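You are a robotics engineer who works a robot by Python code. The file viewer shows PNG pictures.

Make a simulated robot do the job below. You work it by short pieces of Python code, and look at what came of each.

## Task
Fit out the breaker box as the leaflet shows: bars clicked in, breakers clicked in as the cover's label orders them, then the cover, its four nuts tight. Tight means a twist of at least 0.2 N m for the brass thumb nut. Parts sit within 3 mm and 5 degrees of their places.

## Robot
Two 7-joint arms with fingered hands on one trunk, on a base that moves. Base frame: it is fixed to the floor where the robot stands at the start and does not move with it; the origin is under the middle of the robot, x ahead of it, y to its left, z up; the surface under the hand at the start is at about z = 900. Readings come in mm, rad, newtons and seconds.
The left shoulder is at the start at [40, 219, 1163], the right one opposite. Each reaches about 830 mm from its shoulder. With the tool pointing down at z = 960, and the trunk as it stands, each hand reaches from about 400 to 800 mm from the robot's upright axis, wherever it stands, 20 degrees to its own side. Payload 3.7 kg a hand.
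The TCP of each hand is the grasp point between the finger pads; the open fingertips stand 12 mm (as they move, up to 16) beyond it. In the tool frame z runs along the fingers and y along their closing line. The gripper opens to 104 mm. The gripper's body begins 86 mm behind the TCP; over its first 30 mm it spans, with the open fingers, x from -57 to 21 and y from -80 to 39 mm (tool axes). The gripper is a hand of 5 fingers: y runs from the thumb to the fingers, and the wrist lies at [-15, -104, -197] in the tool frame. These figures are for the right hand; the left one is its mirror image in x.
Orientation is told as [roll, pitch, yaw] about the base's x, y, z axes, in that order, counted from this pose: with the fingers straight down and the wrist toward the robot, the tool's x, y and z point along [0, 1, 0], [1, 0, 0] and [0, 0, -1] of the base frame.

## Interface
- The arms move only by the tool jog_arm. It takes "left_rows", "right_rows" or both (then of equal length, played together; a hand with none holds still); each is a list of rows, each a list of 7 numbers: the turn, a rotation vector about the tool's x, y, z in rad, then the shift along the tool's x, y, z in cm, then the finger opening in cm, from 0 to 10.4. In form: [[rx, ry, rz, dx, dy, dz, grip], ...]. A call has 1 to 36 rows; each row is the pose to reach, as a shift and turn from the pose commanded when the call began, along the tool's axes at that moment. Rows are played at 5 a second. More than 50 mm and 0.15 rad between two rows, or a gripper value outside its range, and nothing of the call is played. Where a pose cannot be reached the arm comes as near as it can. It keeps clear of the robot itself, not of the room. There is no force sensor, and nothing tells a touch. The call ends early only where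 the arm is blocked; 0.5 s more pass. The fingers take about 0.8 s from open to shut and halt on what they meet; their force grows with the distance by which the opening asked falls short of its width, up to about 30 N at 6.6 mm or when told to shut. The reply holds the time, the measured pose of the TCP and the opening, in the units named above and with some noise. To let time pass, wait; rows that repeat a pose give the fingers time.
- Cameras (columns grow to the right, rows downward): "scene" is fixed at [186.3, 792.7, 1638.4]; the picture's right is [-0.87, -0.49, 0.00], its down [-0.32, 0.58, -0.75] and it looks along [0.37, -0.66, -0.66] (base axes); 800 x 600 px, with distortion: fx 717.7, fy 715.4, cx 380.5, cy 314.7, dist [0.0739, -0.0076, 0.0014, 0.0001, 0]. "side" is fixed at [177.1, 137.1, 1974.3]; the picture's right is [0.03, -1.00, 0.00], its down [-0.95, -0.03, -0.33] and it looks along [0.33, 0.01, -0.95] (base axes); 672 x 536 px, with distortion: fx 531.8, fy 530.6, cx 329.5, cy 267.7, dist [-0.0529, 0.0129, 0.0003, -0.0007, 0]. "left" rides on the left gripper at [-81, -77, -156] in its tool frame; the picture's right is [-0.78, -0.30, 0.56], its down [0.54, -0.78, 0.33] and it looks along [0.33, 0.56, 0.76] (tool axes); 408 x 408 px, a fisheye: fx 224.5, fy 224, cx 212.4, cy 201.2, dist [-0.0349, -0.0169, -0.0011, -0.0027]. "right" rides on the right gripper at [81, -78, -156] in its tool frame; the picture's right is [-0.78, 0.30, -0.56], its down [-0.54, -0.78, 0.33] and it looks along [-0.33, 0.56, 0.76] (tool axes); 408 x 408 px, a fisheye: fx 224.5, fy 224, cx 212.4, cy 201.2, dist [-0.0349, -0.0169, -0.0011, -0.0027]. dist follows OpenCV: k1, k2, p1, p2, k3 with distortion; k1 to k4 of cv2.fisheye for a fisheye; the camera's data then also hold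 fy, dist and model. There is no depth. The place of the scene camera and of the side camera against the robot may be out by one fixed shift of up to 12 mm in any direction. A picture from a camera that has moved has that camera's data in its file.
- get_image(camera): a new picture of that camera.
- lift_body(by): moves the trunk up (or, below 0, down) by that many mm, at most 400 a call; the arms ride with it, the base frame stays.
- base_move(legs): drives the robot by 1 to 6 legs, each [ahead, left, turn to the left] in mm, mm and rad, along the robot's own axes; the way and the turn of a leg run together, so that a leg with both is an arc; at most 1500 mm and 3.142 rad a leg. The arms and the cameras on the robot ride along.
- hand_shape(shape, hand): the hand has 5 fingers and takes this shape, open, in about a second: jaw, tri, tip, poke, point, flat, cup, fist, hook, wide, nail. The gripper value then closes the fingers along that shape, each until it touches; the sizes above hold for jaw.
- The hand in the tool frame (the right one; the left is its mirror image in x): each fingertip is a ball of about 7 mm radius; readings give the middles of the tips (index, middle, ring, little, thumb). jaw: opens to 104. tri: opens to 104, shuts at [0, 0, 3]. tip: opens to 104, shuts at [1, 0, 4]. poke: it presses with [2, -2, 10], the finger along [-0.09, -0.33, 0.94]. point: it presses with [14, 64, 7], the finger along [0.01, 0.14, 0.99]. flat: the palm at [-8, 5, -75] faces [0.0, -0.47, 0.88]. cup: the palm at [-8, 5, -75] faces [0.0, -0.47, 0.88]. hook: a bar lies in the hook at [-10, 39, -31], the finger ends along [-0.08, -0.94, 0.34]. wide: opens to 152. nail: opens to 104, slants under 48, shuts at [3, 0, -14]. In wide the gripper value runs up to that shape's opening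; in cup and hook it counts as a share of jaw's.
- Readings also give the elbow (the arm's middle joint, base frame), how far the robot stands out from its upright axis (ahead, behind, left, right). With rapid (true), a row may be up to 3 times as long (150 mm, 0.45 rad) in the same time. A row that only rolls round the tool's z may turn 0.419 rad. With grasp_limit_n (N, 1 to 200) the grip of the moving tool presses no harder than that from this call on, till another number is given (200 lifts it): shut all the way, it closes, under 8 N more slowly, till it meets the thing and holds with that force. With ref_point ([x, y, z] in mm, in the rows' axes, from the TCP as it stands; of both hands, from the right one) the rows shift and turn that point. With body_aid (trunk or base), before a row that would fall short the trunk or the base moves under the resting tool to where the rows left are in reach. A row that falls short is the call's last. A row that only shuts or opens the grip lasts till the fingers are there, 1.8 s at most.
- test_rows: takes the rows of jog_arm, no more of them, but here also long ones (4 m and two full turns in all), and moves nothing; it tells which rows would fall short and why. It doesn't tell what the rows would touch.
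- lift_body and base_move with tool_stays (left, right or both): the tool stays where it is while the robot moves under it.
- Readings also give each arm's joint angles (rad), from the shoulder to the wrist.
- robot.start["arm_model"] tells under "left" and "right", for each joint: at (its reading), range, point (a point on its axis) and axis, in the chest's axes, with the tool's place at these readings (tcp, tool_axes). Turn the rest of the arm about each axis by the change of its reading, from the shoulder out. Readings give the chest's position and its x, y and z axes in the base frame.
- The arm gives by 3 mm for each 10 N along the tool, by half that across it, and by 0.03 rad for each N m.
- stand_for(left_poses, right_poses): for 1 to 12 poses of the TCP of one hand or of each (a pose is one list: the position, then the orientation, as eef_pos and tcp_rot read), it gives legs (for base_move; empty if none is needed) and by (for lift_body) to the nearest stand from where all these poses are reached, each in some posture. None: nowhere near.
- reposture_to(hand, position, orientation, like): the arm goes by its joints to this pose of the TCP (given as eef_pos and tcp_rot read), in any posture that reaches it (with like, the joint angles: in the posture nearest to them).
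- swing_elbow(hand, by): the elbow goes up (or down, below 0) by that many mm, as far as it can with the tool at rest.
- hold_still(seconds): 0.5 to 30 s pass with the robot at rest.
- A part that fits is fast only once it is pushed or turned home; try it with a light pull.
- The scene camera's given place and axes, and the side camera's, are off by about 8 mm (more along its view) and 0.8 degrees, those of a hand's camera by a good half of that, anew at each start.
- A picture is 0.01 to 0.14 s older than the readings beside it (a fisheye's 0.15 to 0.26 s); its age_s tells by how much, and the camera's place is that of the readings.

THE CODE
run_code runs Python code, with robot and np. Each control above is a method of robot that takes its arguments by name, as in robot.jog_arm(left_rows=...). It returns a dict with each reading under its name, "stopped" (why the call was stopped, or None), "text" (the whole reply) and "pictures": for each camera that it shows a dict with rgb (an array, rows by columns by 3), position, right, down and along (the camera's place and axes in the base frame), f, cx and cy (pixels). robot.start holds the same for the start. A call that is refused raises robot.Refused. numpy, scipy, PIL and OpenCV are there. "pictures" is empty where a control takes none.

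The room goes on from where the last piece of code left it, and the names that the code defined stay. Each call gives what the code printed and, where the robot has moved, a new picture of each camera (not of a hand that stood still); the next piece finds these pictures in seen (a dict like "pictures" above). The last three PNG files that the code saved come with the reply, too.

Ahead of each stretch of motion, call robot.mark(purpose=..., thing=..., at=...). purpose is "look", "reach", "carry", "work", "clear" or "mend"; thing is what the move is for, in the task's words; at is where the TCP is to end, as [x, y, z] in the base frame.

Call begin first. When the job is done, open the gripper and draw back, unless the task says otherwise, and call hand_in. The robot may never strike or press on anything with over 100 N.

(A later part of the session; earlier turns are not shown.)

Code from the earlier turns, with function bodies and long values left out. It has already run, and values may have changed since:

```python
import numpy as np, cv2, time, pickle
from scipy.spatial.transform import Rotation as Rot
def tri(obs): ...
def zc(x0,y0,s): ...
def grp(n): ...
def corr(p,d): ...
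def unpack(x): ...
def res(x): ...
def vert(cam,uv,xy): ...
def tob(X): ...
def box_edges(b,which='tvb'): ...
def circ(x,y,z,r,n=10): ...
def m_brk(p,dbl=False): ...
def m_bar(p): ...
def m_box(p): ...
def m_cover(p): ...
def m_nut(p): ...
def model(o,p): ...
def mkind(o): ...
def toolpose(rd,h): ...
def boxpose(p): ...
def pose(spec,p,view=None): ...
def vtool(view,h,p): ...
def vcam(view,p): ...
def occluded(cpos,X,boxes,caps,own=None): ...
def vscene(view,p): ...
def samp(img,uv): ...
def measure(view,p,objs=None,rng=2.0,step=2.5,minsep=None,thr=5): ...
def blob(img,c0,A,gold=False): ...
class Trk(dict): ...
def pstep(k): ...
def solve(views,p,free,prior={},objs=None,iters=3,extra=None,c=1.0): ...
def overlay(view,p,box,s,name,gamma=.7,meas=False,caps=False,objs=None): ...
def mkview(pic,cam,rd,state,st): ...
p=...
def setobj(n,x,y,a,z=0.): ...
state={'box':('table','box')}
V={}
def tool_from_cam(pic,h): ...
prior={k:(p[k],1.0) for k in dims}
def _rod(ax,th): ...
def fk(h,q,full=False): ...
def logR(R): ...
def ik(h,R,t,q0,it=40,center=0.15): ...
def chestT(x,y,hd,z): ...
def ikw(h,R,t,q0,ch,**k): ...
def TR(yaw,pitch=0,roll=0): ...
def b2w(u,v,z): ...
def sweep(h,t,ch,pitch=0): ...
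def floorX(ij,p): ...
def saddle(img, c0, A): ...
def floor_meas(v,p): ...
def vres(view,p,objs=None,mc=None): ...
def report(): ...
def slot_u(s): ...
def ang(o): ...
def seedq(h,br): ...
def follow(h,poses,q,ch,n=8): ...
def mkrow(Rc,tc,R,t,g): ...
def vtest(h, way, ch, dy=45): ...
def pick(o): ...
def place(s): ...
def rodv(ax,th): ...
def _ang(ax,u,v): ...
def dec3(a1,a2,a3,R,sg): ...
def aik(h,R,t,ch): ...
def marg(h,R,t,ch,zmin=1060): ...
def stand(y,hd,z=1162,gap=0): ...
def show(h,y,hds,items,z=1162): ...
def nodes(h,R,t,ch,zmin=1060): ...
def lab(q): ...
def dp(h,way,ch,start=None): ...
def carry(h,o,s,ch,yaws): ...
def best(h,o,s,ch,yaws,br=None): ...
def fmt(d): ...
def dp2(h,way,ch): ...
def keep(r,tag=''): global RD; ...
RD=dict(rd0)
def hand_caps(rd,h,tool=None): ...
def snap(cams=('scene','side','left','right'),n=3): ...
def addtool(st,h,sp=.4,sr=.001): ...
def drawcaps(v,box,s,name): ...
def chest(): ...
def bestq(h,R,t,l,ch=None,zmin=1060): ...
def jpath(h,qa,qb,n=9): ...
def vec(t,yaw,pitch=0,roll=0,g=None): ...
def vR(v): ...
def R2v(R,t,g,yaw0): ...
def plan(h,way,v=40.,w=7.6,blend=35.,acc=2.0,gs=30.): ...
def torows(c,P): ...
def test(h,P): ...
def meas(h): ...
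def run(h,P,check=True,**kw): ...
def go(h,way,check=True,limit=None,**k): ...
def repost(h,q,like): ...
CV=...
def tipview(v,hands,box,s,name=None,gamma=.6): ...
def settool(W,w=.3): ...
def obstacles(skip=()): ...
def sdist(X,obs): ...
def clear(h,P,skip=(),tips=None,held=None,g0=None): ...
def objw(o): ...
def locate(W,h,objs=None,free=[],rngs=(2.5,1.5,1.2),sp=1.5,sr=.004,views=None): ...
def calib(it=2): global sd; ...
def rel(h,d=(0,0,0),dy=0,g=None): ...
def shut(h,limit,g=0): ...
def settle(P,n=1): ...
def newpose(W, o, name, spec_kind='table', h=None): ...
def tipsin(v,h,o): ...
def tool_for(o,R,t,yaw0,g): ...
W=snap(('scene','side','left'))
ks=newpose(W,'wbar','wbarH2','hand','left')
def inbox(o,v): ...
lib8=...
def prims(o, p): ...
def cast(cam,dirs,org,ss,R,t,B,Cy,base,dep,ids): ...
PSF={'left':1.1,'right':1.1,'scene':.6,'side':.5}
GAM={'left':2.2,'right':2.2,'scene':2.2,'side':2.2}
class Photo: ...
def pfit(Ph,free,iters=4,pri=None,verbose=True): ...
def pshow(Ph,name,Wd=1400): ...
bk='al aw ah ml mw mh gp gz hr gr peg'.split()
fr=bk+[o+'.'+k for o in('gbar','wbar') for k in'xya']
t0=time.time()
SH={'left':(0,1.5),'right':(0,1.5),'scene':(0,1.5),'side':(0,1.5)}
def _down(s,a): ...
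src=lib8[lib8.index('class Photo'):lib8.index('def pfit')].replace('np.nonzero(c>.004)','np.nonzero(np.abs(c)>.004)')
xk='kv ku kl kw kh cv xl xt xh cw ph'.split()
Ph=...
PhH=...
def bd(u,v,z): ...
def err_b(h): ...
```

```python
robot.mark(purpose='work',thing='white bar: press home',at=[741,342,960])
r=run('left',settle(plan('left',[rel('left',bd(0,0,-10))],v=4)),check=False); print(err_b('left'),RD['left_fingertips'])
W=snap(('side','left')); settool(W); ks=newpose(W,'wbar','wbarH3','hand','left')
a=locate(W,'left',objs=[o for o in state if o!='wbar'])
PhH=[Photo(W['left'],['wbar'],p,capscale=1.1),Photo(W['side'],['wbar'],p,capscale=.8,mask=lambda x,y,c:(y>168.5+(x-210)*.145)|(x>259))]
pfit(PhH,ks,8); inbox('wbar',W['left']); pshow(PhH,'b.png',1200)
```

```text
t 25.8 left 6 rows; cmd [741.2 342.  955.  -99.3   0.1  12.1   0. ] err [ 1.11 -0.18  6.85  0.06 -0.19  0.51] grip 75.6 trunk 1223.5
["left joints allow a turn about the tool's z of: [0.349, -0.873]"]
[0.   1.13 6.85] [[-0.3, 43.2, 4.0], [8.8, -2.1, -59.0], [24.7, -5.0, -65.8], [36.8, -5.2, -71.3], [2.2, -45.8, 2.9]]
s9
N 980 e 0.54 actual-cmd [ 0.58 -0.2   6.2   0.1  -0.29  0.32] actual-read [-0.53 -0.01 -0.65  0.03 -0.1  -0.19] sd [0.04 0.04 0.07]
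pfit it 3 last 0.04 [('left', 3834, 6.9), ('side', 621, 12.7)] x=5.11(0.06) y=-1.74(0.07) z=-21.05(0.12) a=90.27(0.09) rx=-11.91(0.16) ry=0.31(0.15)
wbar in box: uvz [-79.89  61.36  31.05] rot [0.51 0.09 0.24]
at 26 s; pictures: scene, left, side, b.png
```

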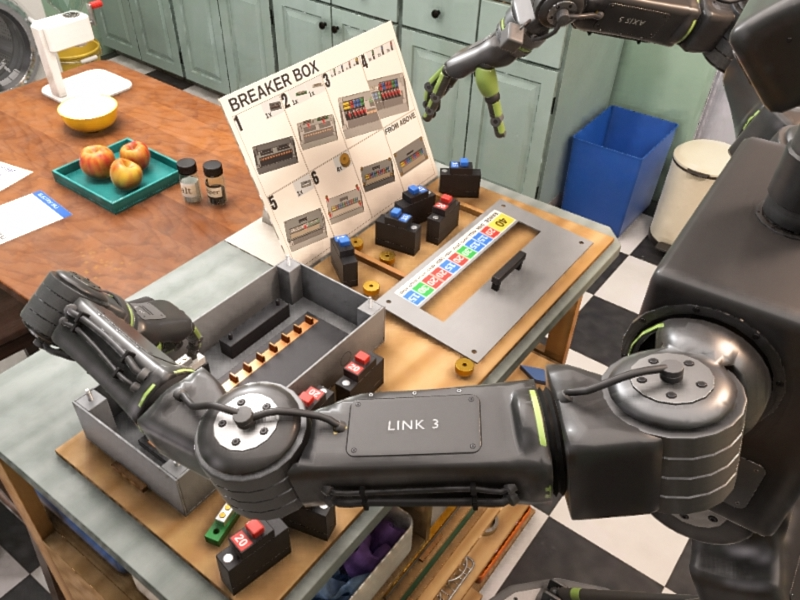

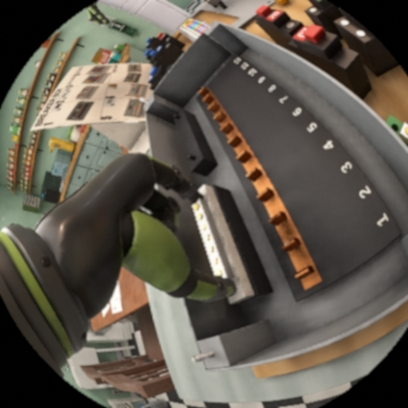

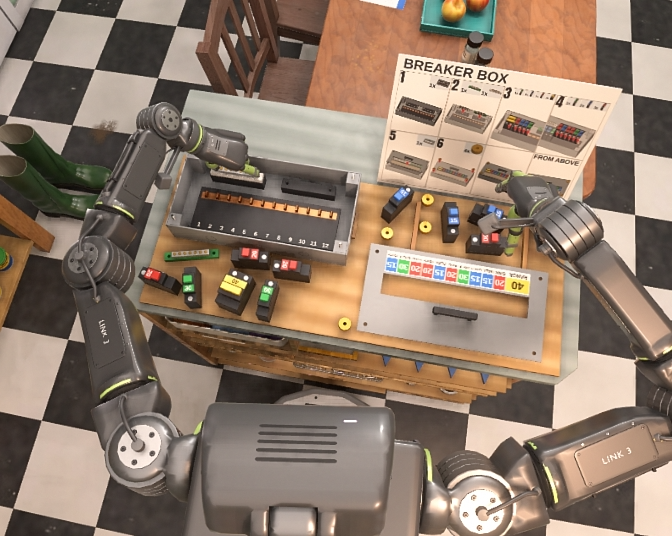

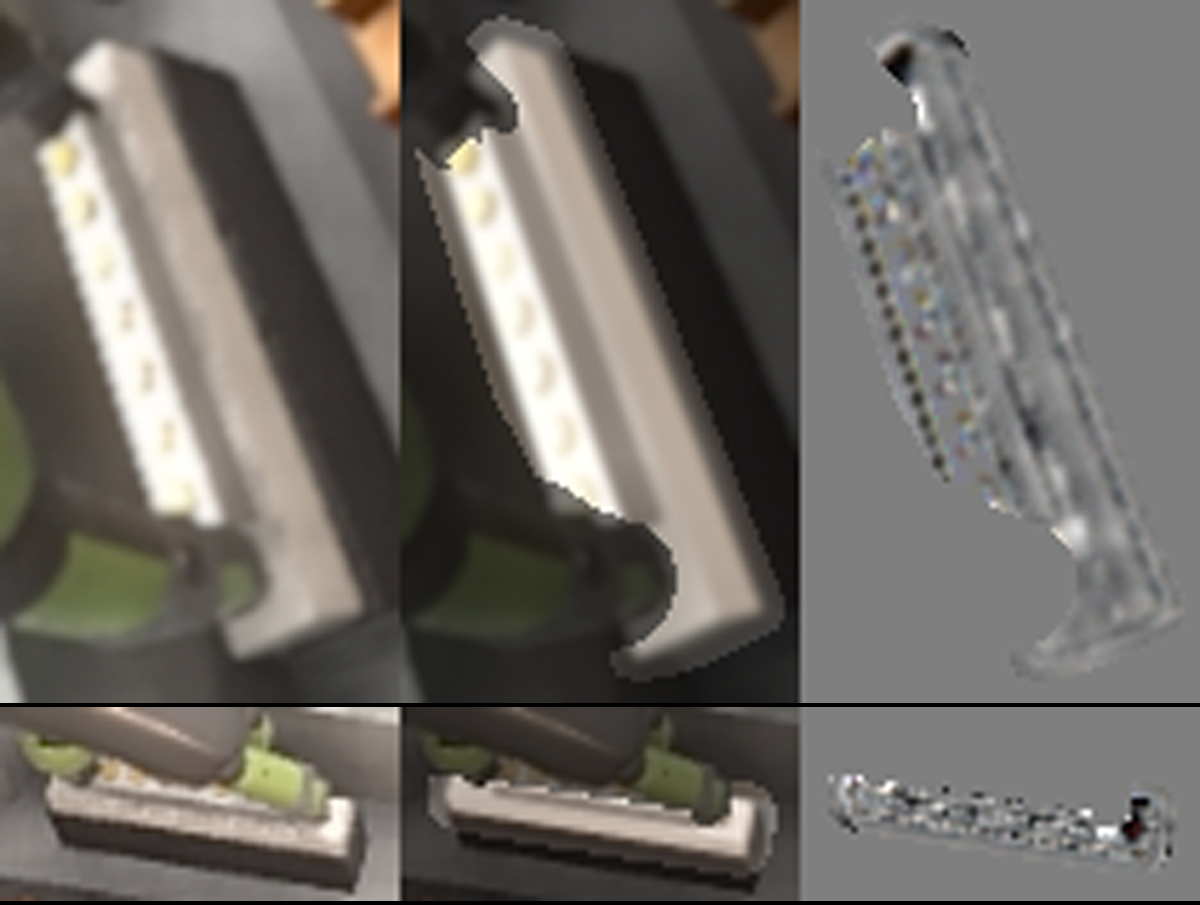

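```python
z_seat=a[2]; print(z_seat)
q=CV['left'].copy(); q[2]=z_seat+2.3
r=run('left',settle(plan('left',[q],v=6),2),check=False); print(err_b('left'),RD['left_fingertips'])
W=snap(('side','left')); settool(W); ks=newpose(W,'wbar','wbarH4','hand','left')
a=locate(W,'left',objs=[o for o in state if o!='wbar']); print('rise of hand',a[2]-z_seat)
PhH=[Photo(W['left'],['wbar'],p,capscale=1.1),Photo(W['side'],['wbar'],p,capscale=.8,mask=lambda x,y,c:(y>168.5+(x-210)*.145)|(x>259))]
pfit(PhH,ks,8); inbox('wbar',W['left'])
```

```text
961.2524802419958
t 27.1 left 6 rows; cmd [741.2 342.  963.6 -99.3   0.1  12.1   0. ] err [ 0.31  0.32 -1.85  0.12 -0.13  0.16] grip 75.0 trunk 1223.2
["left joints allow a turn about the tool's z of: [0.349, -0.873]"]
[-0.36  0.26 -1.85] [[-0.3, 43.2, 4.0], [8.8, -2.1, -59.0], [24.7, -5.0, -65.8], [36.8, -5.2, -71.3], [2.2, -45.8, 2.9]]
s10
N 1013 e 0.54 actual-cmd [ 0.74  0.09 -1.23  0.11 -0.17 -0.02] actual-read [ 0.42 -0.23  0.62 -0.01 -0.05 -0.19] sd [0.04 0.04 0.07]
rise of hand 1.0693118939369697
pfit it 7 last 0.04 [('left', 3842, 7.2), ('side', 623, 12.0)] x=5.30(0.06) y=-1.30(0.07) z=-22.17(0.11) a=90.09(0.08) rx=-11.71(0.16) ry=-0.04(0.14)
wbar in box: uvz [-79.8   61.38  30.99] rot [ 0.37 -0.11  0.04]
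at 27 s; pictures: scene, side
```

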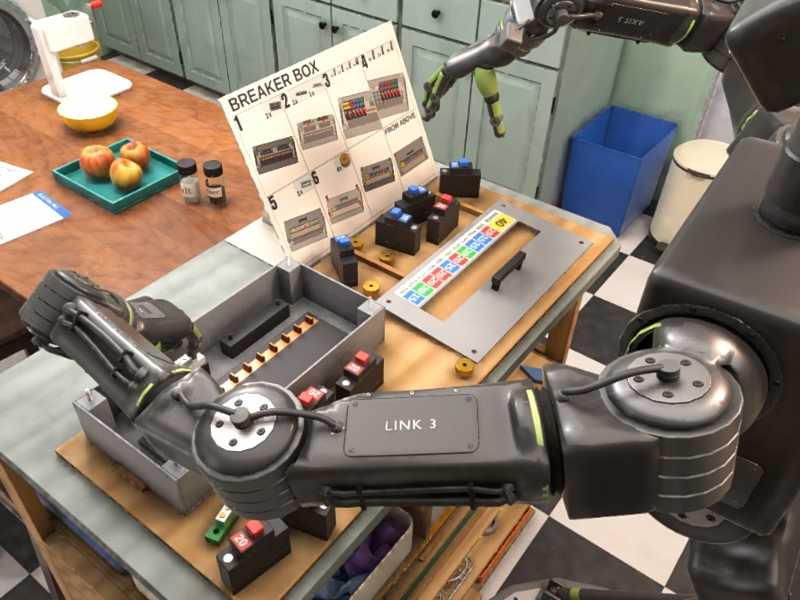

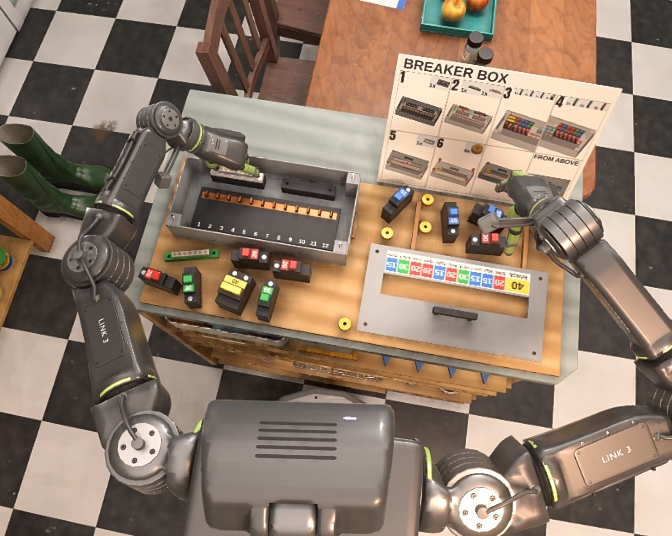

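```python
def fixinbox(o,u,v,z,a=0.):
    n=o+'F'; p.update({n+'.x':u,n+'.y':v,n+'.z':z,n+'.a':a,n+'.rx':0.,n+'.ry':0.}); state[o]=('box',n); return [n+'.'+k for k in('x','y','z','a','rx','ry')]
fixinbox('wbar',-80.07,61.85,p['kh'])
robot.mark(purpose='clear',thing='white bar',at=[738,342,1010])
r=run('left',[rel('left',(0,0,-.5),g=88)],check=False)
ag=np.degrees(p['gbar.a']); Rg=TR(ag,0,22); gb=objw('gbar')+[0,0,20.0]-Rg@[0,0,3.8]-[.6,0,0]; print(gb)
c=CV['left']
way=[vec(c[:3]+[-4,0,58],c[3],0,14,90),vec(gb+[0,0,92],ag,0,22,92),vec(gb+[0,0,4],ag,0,22,92)]
P=settle(plan('left',way,blend=40)); tipsO=[[-0.8, 54.5, 4.2], [8.4, -4.4, -47.3], [24.8, -6.6, -54.1], [35.9, -8.1, -61.4], [-0.4, -53.3, 3.7]]
clear('left',P,tips=tipsO,g0=93.6); print(test('left',P))
```

```text
t 28.4 left 1 rows; cmd [741.2 342.  963.1 -99.3   0.1  12.1  88. ] err [ 0.51  0.52 -0.15  0.06 -0.13  0.16] grip 88.6 trunk 1223.2
["left joints allow a turn about the tool's z of: [0.349, -0.873]"]
[558.6  431.97 932.07]
clear(12 rows): thumb3-gbar 4.4@10, idx3-gbar 4.8@10, thumb3-wbar 6.3@0, idx3-wbar 10.4@0, thumb1-R1 13.6@10, lit2-box 14.0@10, lit3-box 14.3@10, lit1-box 14.4@10, thumb3-box 14.9@5
every row is in reach
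at 28 s; pictures: scene, left, side
```

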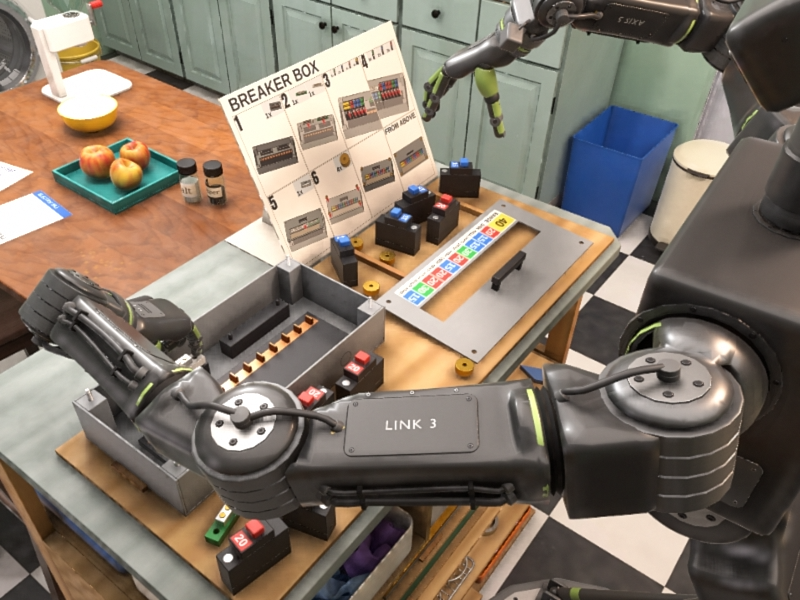

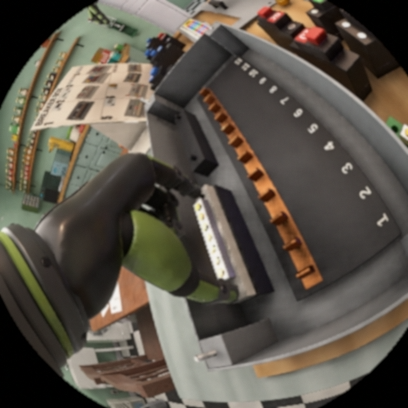

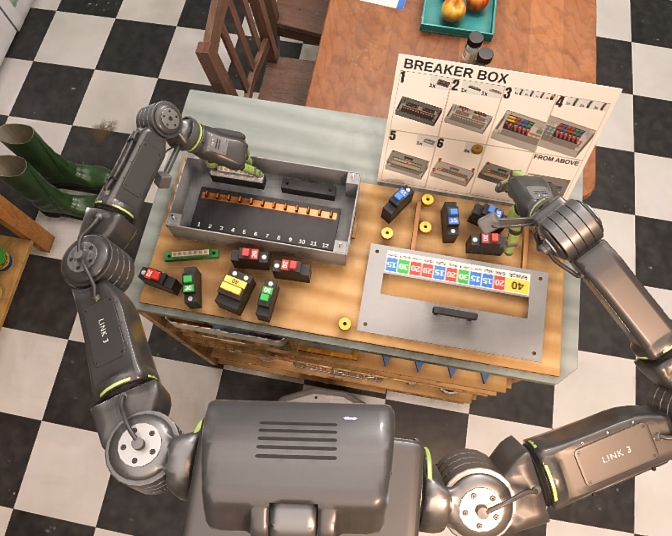

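```python
robot.mark(purpose='reach',thing='green bar',at=[float(x) for x in gb.round()])
r=run('left',P,check=False); print(RD['left_fingertips'],RD['left_elbow'])
W=snap(('scene','side','left')); settool(W)
a=locate(W,'left'); print(tipsin(W['left'],'left','gbar')[[0,4]])
Rt,tt=vtool(W['left'],'left',p); Rb,tb=pose(state['gbar'],p); print('nominal',Rb.T@(tt+Rt@[0,0,3.8]-tb))
overlay(W['left'],p,(150,130,330,340),5,'a.png',caps=True,meas=False)
```

```text
t 31.9 left 12 rows; cmd [558.6 432.  936.1 -84.6   0.   22.   92. ] err [-1.2  -0.77  1.33 -0.18  0.06 -0.17] grip 93.4 trunk 1220.5
["left joints allow a turn about the tool's z of: [3.316, -0.349]"]
[[0.2, 53.6, 3.6], [9.2, -4.3, -46.6], [25.5, -7.3, -54.9], [36.3, -8.2, -61.9], [-0.4, -53.5, 3.0]] [244.0, 680.2, 1199.4]
s11
N 806 e 0.57 actual-cmd [-1.75 -0.96  2.1  -0.18 -0.22 -0.06] actual-read [-0.55 -0.2   0.77 -0.   -0.27  0.11] sd [0.04 0.05 0.07]
[[ 54.36  -2.49  26.56]
 [-52.75  -2.94  26.49]]
nominal [ 0.76 -2.44 26.1 ]
at 32 s; pictures: scene, left, side, a.png
```

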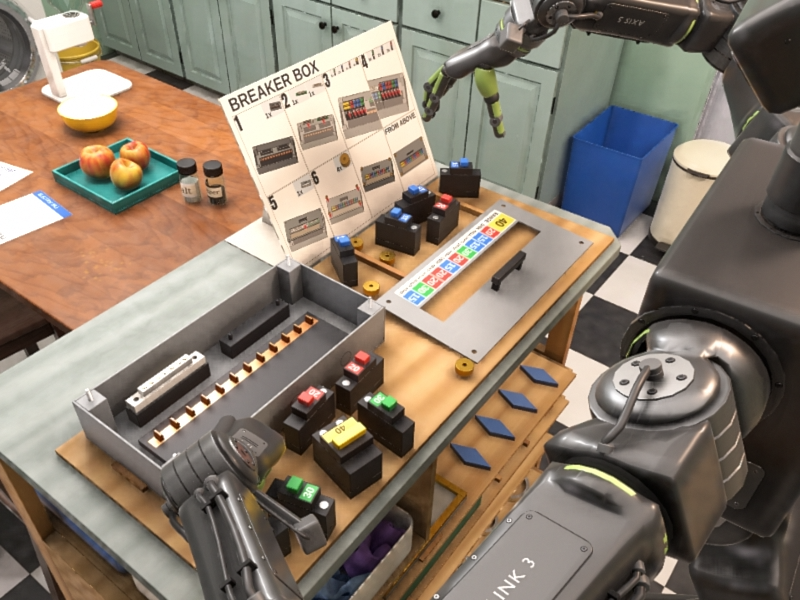

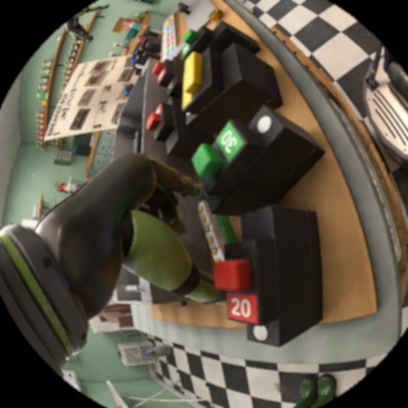

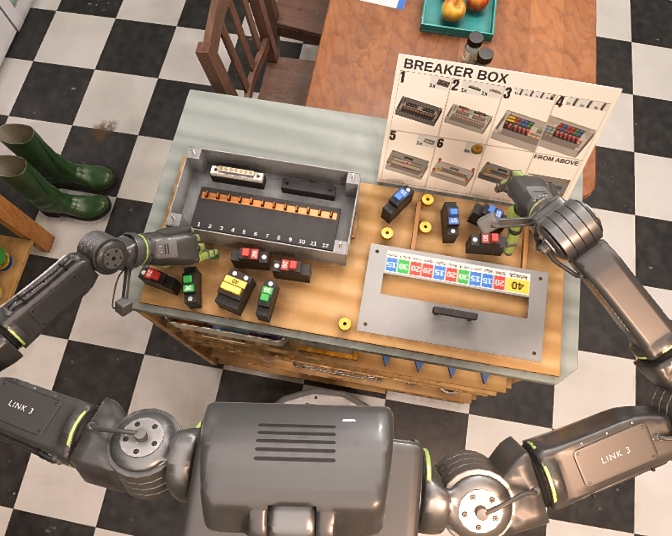

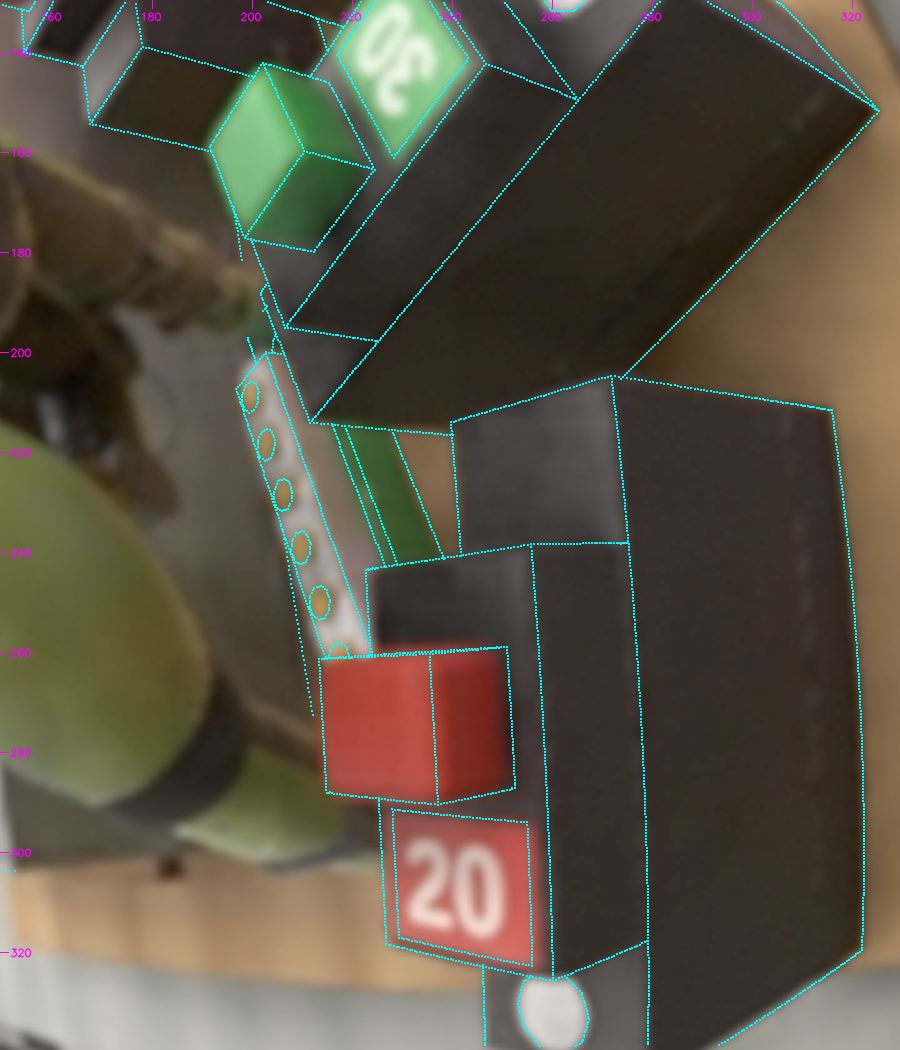

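```python
kf=['wbarF.'+k for k in('x','y','z','a','rx','ry')]
Ph=[Photo(W['scene'],['wbar'],p),Photo(W['side'],['wbar'],p)]; pfit(Ph,kf,5); pshow(Ph,'a.png',1400)
fixinbox('wbar',-80.07,61.85,p['kh'])
q=rel('left',Rb@[-.6,2.3,-2.5]); q2=rel('left',Rb@[-.6,2.3,-6.9])
r=run('left',[q,q2],check=False); r=shut('left',18)
Wg=W; W=snap(('left',)); settool(W); a=locate(W,'left'); print(tipsin(W['left'],'left','gbar')[[0,4]])
```

```text
pfit it 4 last 0.05 [('scene', 2394, 10.6), ('side', 1020, 12.9)] x=-79.94(0.03) y=61.97(0.05) z=30.44(0.05) a=-0.15(0.05) rx=0.45(0.10) ry=-0.26(0.05)
t 32.7 left 2 rows; cmd [560.8 432.8 929.2 -84.6   0.   22.   92. ] err [-1.23 -0.38  1.13 -0.18 -0.06 -0.17] grip 93.5 trunk 1220.5
["left joints allow a turn about the tool's z of: [3.316, -0.349]"]
t 33.4 left 1 rows; cmd [560.8 432.8 929.2 -84.6   0.   22.    0. ] err [-1.33  0.02  0.93 -0.06  0.06 -0.17] grip 87.7 trunk 1220.5
["left joints allow a turn about the tool's z of: [3.316, -0.349]"]
[[0.2, 53.6, 3.6], [9.3, -4.2, -49.0], [25.9, -7.0, -56.4], [35.1, -8.1, -62.4], [0.1, -51.2, 2.8]]
s12
N 816 e 0.59 actual-cmd [-1.19 -0.03  1.92 -0.16 -0.14 -0.04] actual-read [ 0.14 -0.05  1.   -0.1  -0.2   0.13] sd [0.04 0.05 0.07]
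[[ 52.87   0.47  19.42]
 [-51.93   0.38  19.86]]
at 33 s; pictures: scene, left, side, a.png
```

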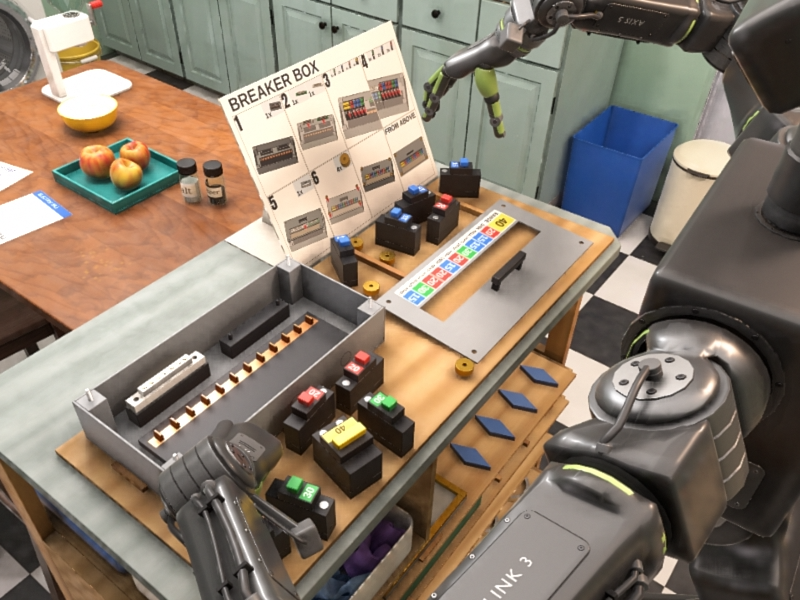

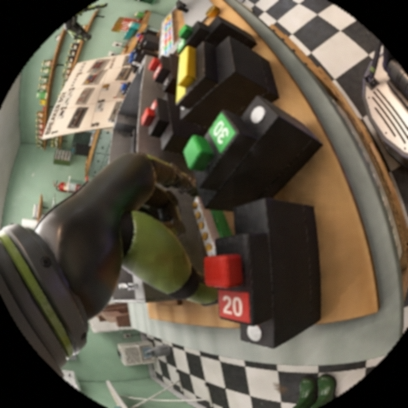

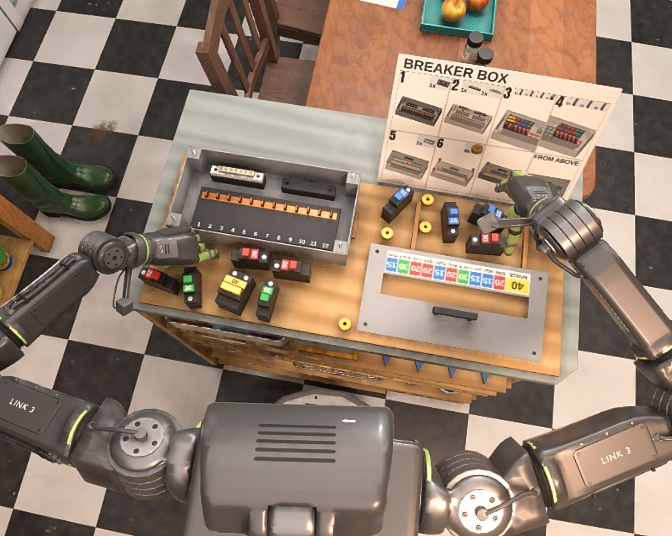

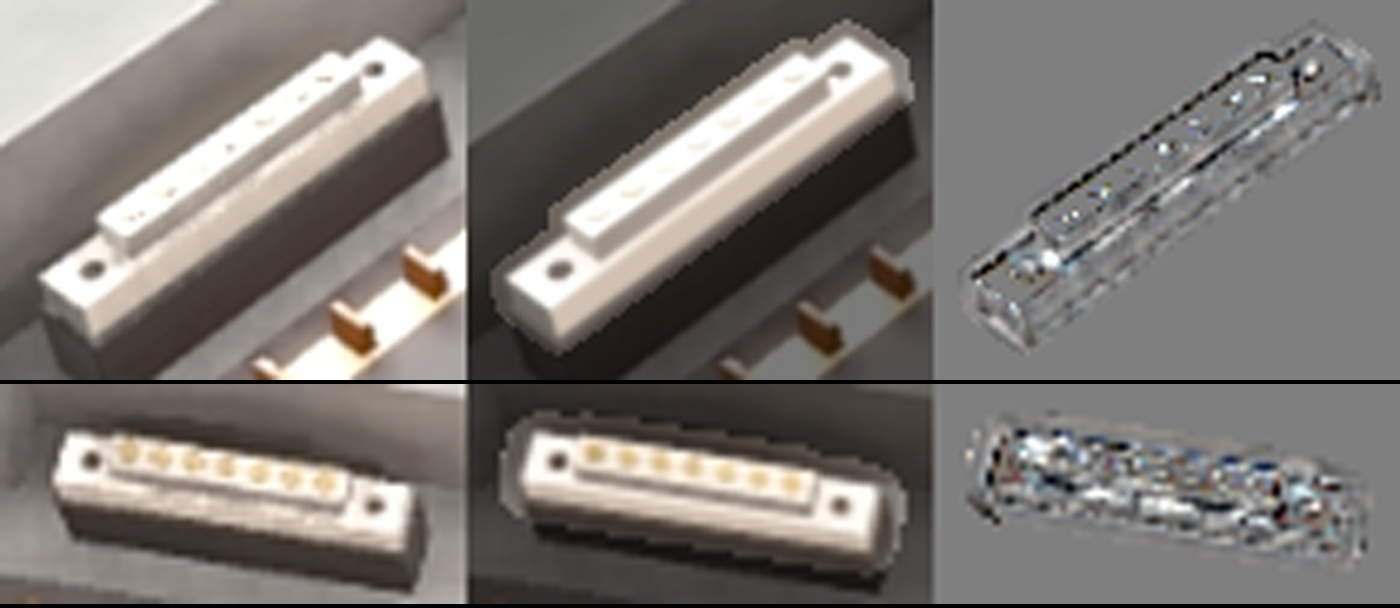

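```python
r=run('left',[CV['left']]*3,check=False,grasp_limit_n=18); print(RD['left_fingertips'])
W=snap(('left',)); settool(W); a=locate(W,'left'); print(tipsin(W['left'],'left','gbar')[[0,4]])
tipview(W['left'],['left'],(150,160,280,320),7,'b.png',gamma=.5)
```

```text
t 34.1 left 3 rows; cmd [560.8 432.8 929.2 -84.6   0.   22.    0. ] err [-1.23 -0.38  0.93 -0.06  0.06 -0.17] grip 89.0 trunk 1220.5
["left joints allow a turn about the tool's z of: [3.316, -0.349]"]
[[0.9, 51.0, 3.5], [9.2, -3.9, -56.4], [24.5, -6.5, -62.9], [36.3, -7.3, -67.5], [0.6, -52.1, 2.7]]
s13
N 795 e 0.62 actual-cmd [-1.34 -0.61  2.03 -0.21 -0.18 -0.09] actual-read [-0.11 -0.23  1.1  -0.15 -0.24  0.08] sd [0.04 0.05 0.07]
[[ 50.84   0.84  19.9 ]
 [-52.26   0.65  20.21]]
at 34 s; pictures: scene, side, b.png
```

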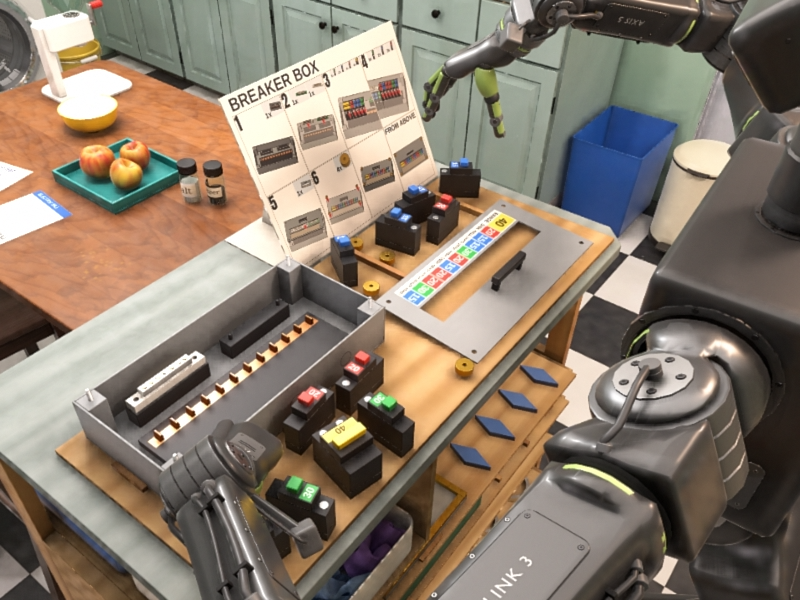

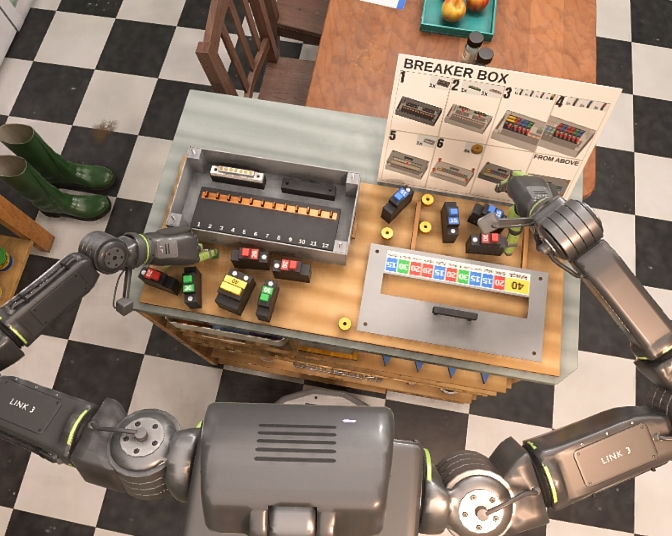

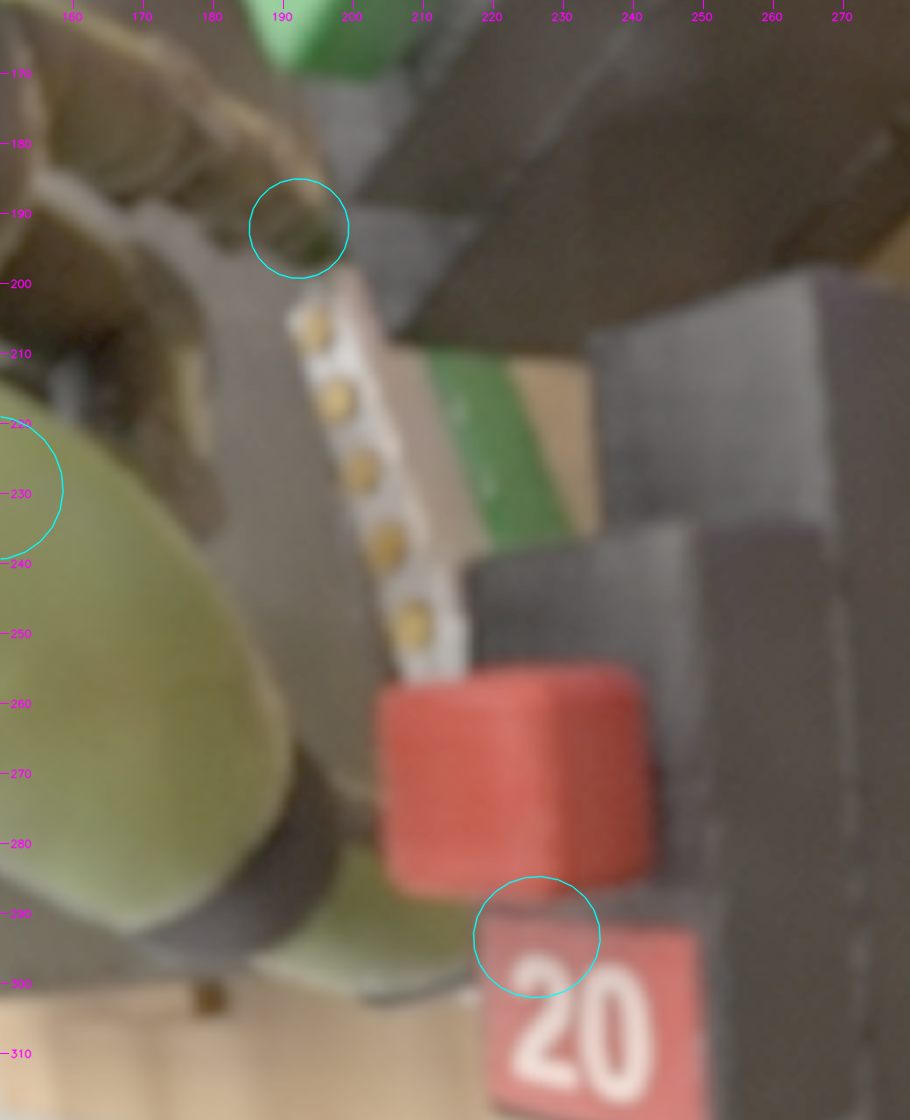

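```python
robot.mark(purpose='mend',thing='green bar',at=[float(x) for x in gb.round()])
r=run('left',[rel('left',(0,0,2.2),g=93),rel('left',(0,0,2.4),g=87),rel('left',(0,0,2.4),g=81.5),rel('left',(0,0,2.4),g=81.5),rel('left',(0,0,.2),g=81.5)],check=False); print(RD['left_fingertips'])
r=shut('left',18)
```

```text
t 35.8 left 5 rows; cmd [560.8 432.8 929.4 -84.6   0.   22.   81.5] err [ 0.57 -0.68  2.23 -0.18 -0.23  0.06] grip 84.1 trunk 1224.8
["left joints allow a turn about the tool's z of: [3.316, -0.349]"]
[[-0.3, 43.6, 5.5], [9.7, -4.5, -56.9], [24.4, -6.1, -64.0], [36.2, -6.8, -70.4], [1.0, -45.1, 3.6]]
t 36.4 left 1 rows; cmd [560.8 432.8 929.4 -84.6   0.   22.    0. ] err [ 0.77 -0.88  2.23 -0.18 -0.11  0.06] grip 81.9 trunk 1224.8
["left joints allow a turn about the tool's z of: [3.316, -0.349]"]
[[-0.1, 43.7, 4.9], [8.8, -2.3, -59.1], [25.4, -5.7, -65.1], [37.6, -5.3, -70.3], [0.4, -45.6, 3.8]]
at 36 s; pictures: scene, left, side
```

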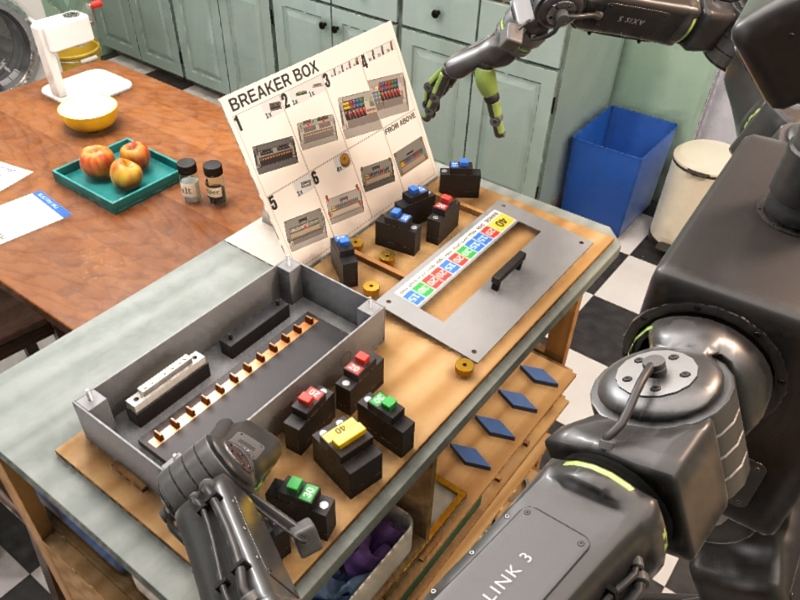

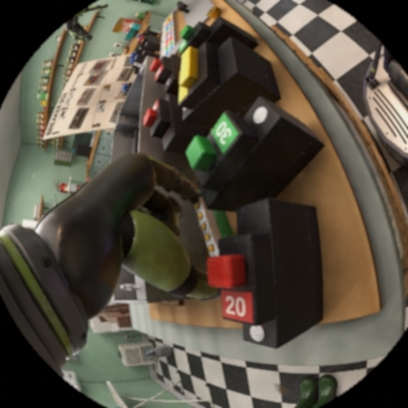

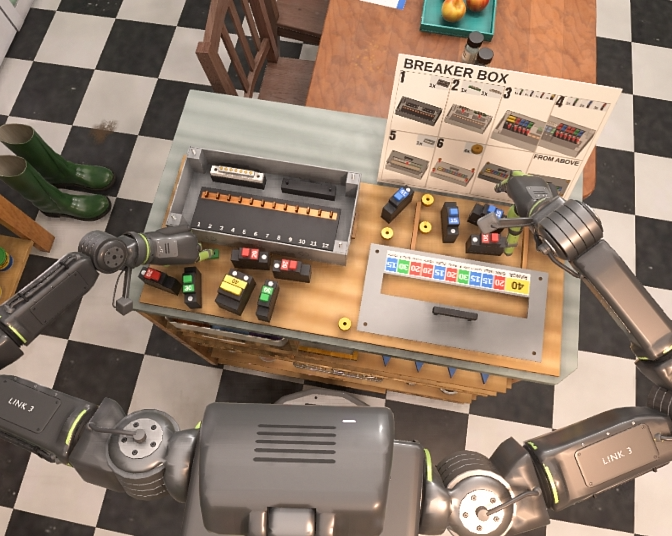

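```python
W=snap(('left','side')); settool(W); ks=newpose(W,'gbar','gbar2')
a=locate(W,'left',objs=[o for o in state if o!='gbar'])
PhH=[Photo(W['left'],['gbar'],p,capscale=1.1),Photo(W['side'],['gbar'],p,capscale=.8)]
pfit(PhH,ks[:2]+ks[3:4],5); print(tipsin(W['left'],'left','gbar')[[0,4]]); pshow(PhH,'a.png',1000)
tipview(W['left'],['left'],(150,160,280,320),6,'b.png',gamma=.5)
```

```text
s14
N 784 e 0.61 actual-cmd [-0.45 -0.83  3.14 -0.33 -0.36  0.01] actual-read [-1.22  0.05  0.91 -0.15 -0.24 -0.04] sd [0.04 0.05 0.08]
pfit it 3 last 0.01 [('left', 1882, 8.8), ('side', 239, 10.0)] x=560.72(0.09) y=432.42(0.09) a=-85.22(0.23)
[[ 44.16   1.57  19.66]
 [-45.15   1.2   20.31]]
at 36 s; pictures: a.png, b.png
```

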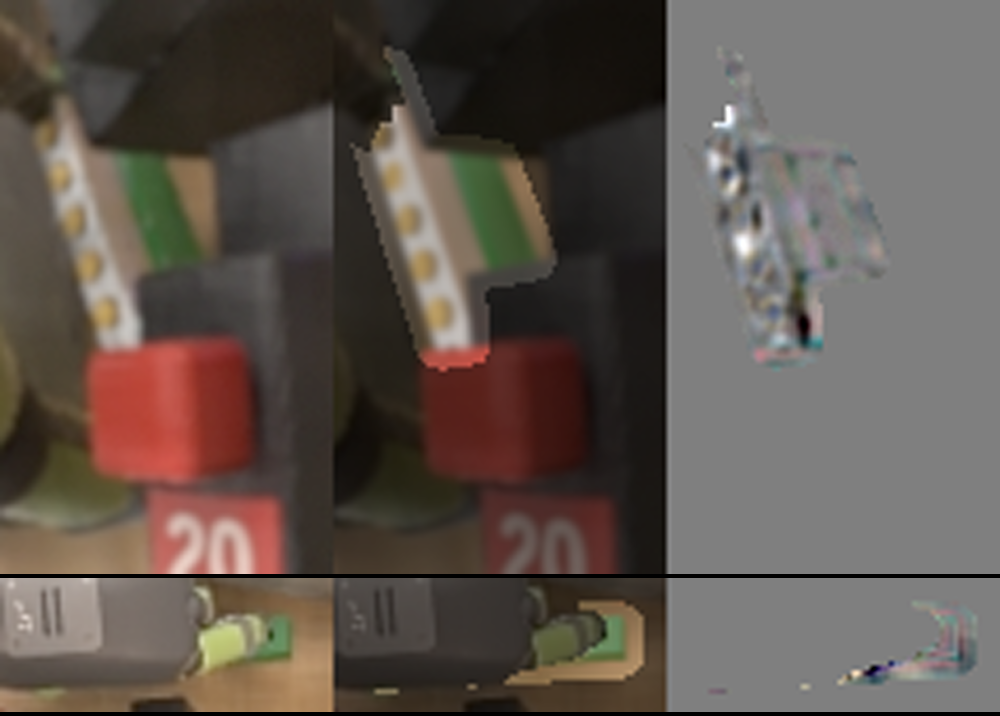

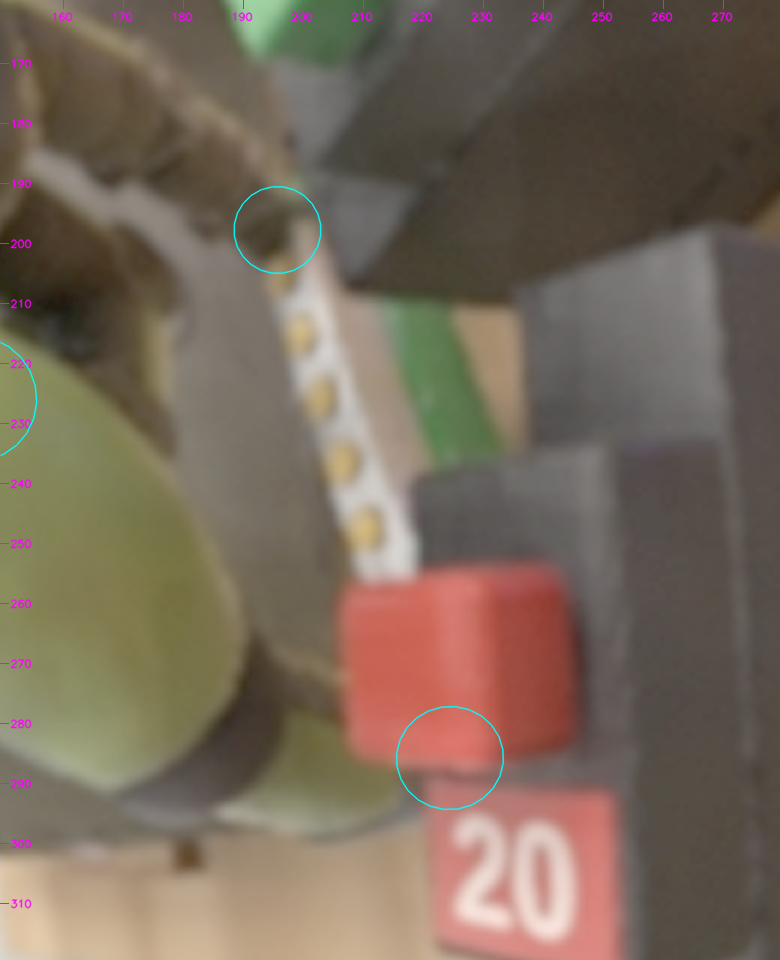

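```python
ks=newpose(W,'gbar','gbarH0','hand','left'); print([round(p[k],3) for k in ks]); 
for u in W.values(): u['state']['gbar']=('table','gbar2')
robot.mark(purpose='carry',thing='green bar',at=[float(x) for x in b2w(80,60,53).round()])
r=run('left',settle(plan('left',[rel('left',(0,0,12))],v=6)),check=False); print(RD['left_fingertips'])
W=snap(('left','side')); settool(W); ks=newpose(W,'gbar','gbarH1','hand','left')
a=locate(W,'left',objs=[o for o in state if o!='gbar'])
PhH=[Photo(W['left'],['gbar'],p,capscale=1.1),Photo(W['side'],['gbar'],p,capscale=.8)]
pfit(PhH,ks,6); print(tipsin(W['left'],'left','gbar')[[0,4]]); pshow(PhH,'a.png',1000)
R_,t_=pose(state['gbar'],p,W['left']); print(t_,np.degrees(Rot.from_matrix(R_).as_euler('xyz')))
```

```text
[np.float64(8.626), np.float64(-0.588), np.float64(-22.358), np.float64(1.565), np.float64(-0.384), np.float64(0.004)]
t 37.7 left 6 rows; cmd [560.8 432.8 941.4 -84.6   0.   22.    0. ] err [ 0.97 -0.98  0.23 -0.23 -0.06 -0.11] grip 81.5 trunk 1225.9
["left joints allow a turn about the tool's z of: [3.316, -0.349]"]
[[-0.1, 43.7, 4.9], [8.8, -2.3, -59.1], [24.9, -3.8, -65.8], [37.6, -5.3, -70.3], [0.4, -45.6, 3.8]]
s15
N 768 e 0.55 actual-cmd [ 1.02 -0.28  0.44 -0.18 -0.19 -0.04] actual-read [ 0.05  0.7   0.21  0.05 -0.14  0.07] sd [0.04 0.05 0.09]
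pfit it 5 last 0.12 [('left', 2893, 6.5), ('side', 223, 7.8)] x=9.65(0.17) y=-0.88(0.18) z=-21.70(0.26) a=90.17(0.21) rx=-21.44(0.28) ry=0.60(0.27)
[[ 44.41   2.55  19.54]
 [-44.89   3.02  19.92]]
[560.94 433.22 918.07] [  0.52   0.33 -84.54]
at 38 s; pictures: scene, left, side, a.png
```

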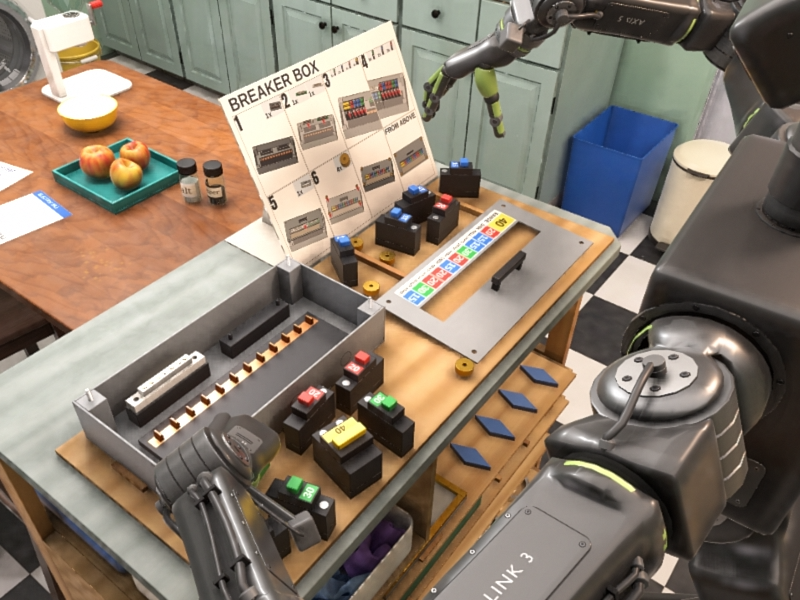

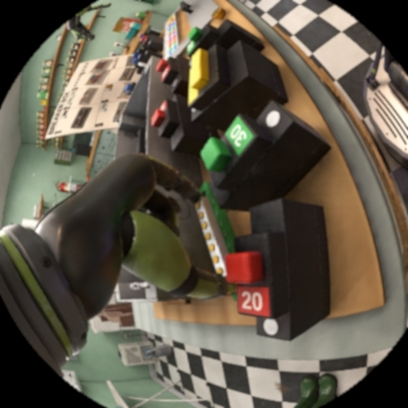

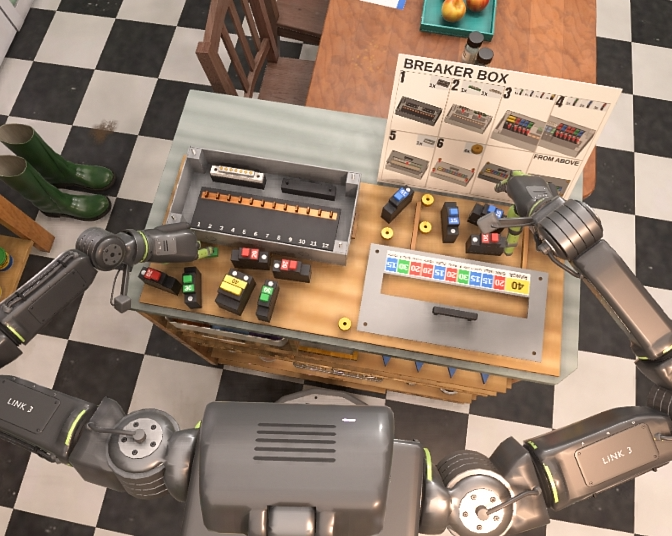

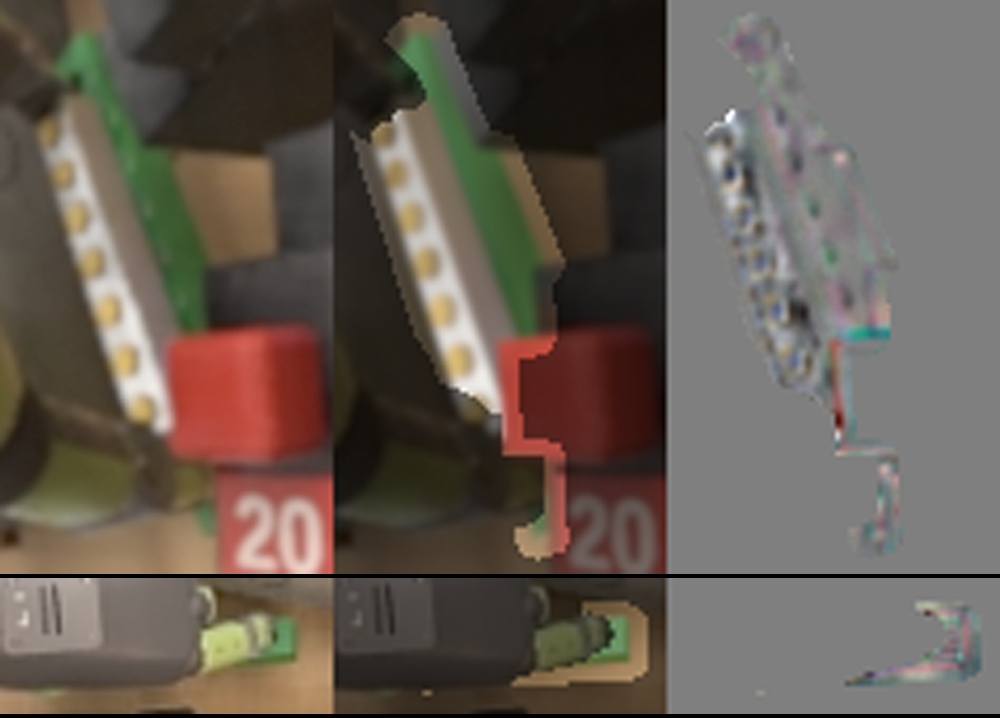

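```python
Rbx,tbx=boxpose(p)
qh=tool_for('gbar',Rbx,b2w(80.07,p['kv'],44.5),-99,0); print(qh)
c=CV['left']
way=[vec([c[0]-2,c[1],1024],c[3]-2,0,22),np.r_[qh[:2]-[8,0],1026,qh[3:]],qh]
P=settle(plan('left',way,v=32,blend=30)); clear('left',P,held='gbar')
r=run('left',P); print(RD['left_fingertips'])
W=snap(('scene','side','left')); settool(W); ks=newpose(W,'gbar','gbarH2','hand','left')
a=locate(W,'left',objs=[o for o in state if o!='gbar'])
PhH=[Photo(W['left'],['gbar'],p,capscale=1.1),Photo(W['side'],['gbar'],p,capscale=.85),Photo(W['scene'],['gbar'],p,capscale=.9)]
pfit(PhH,ks,8); inbox('gbar',W['left']); pshow(PhH,'a.png',1000)
```

```text
[717.57 184.69 976.78 -99.41  -0.53  21.44   0.  ]
clear(16 rows): HELD-box 10.6@14
t 41.8 left 16 rows; cmd [717.6 184.7 976.8 -99.4  -0.5  21.4   0. ] err [ 0.23  0.01 -0.98  0.05  0.07 -0.07] grip 81.7 trunk 1222.3
["left joints allow a turn about the tool's z of: [1.222, -0.524]"]
[[0.2, 44.1, 5.3], [8.8, -2.3, -59.1], [24.9, -3.8, -65.8], [37.6, -5.3, -70.3], [-1.1, -44.8, 4.5]]
s16
N 673 e 0.62 actual-cmd [ 0.01 -0.36  0.18 -0.12 -0.4   0.11] actual-read [-0.22 -0.37  1.17 -0.17 -0.47  0.18] sd [0.09 0.09 0.11]
pfit it 6 last 0.04 [('left', 3894, 5.6), ('side', 458, 10.7), ('scene', 90, 7.5)] x=10.09(0.09) y=-1.37(0.09) z=-19.98(0.15) a=90.85(0.12) rx=-19.59(0.17) ry=0.41(0.17)
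gbar in box: uvz [80.07 60.93 46.11] rot [ 1.95 -0.85  0.49]
at 42 s; pictures: scene, left, side, a.png
```

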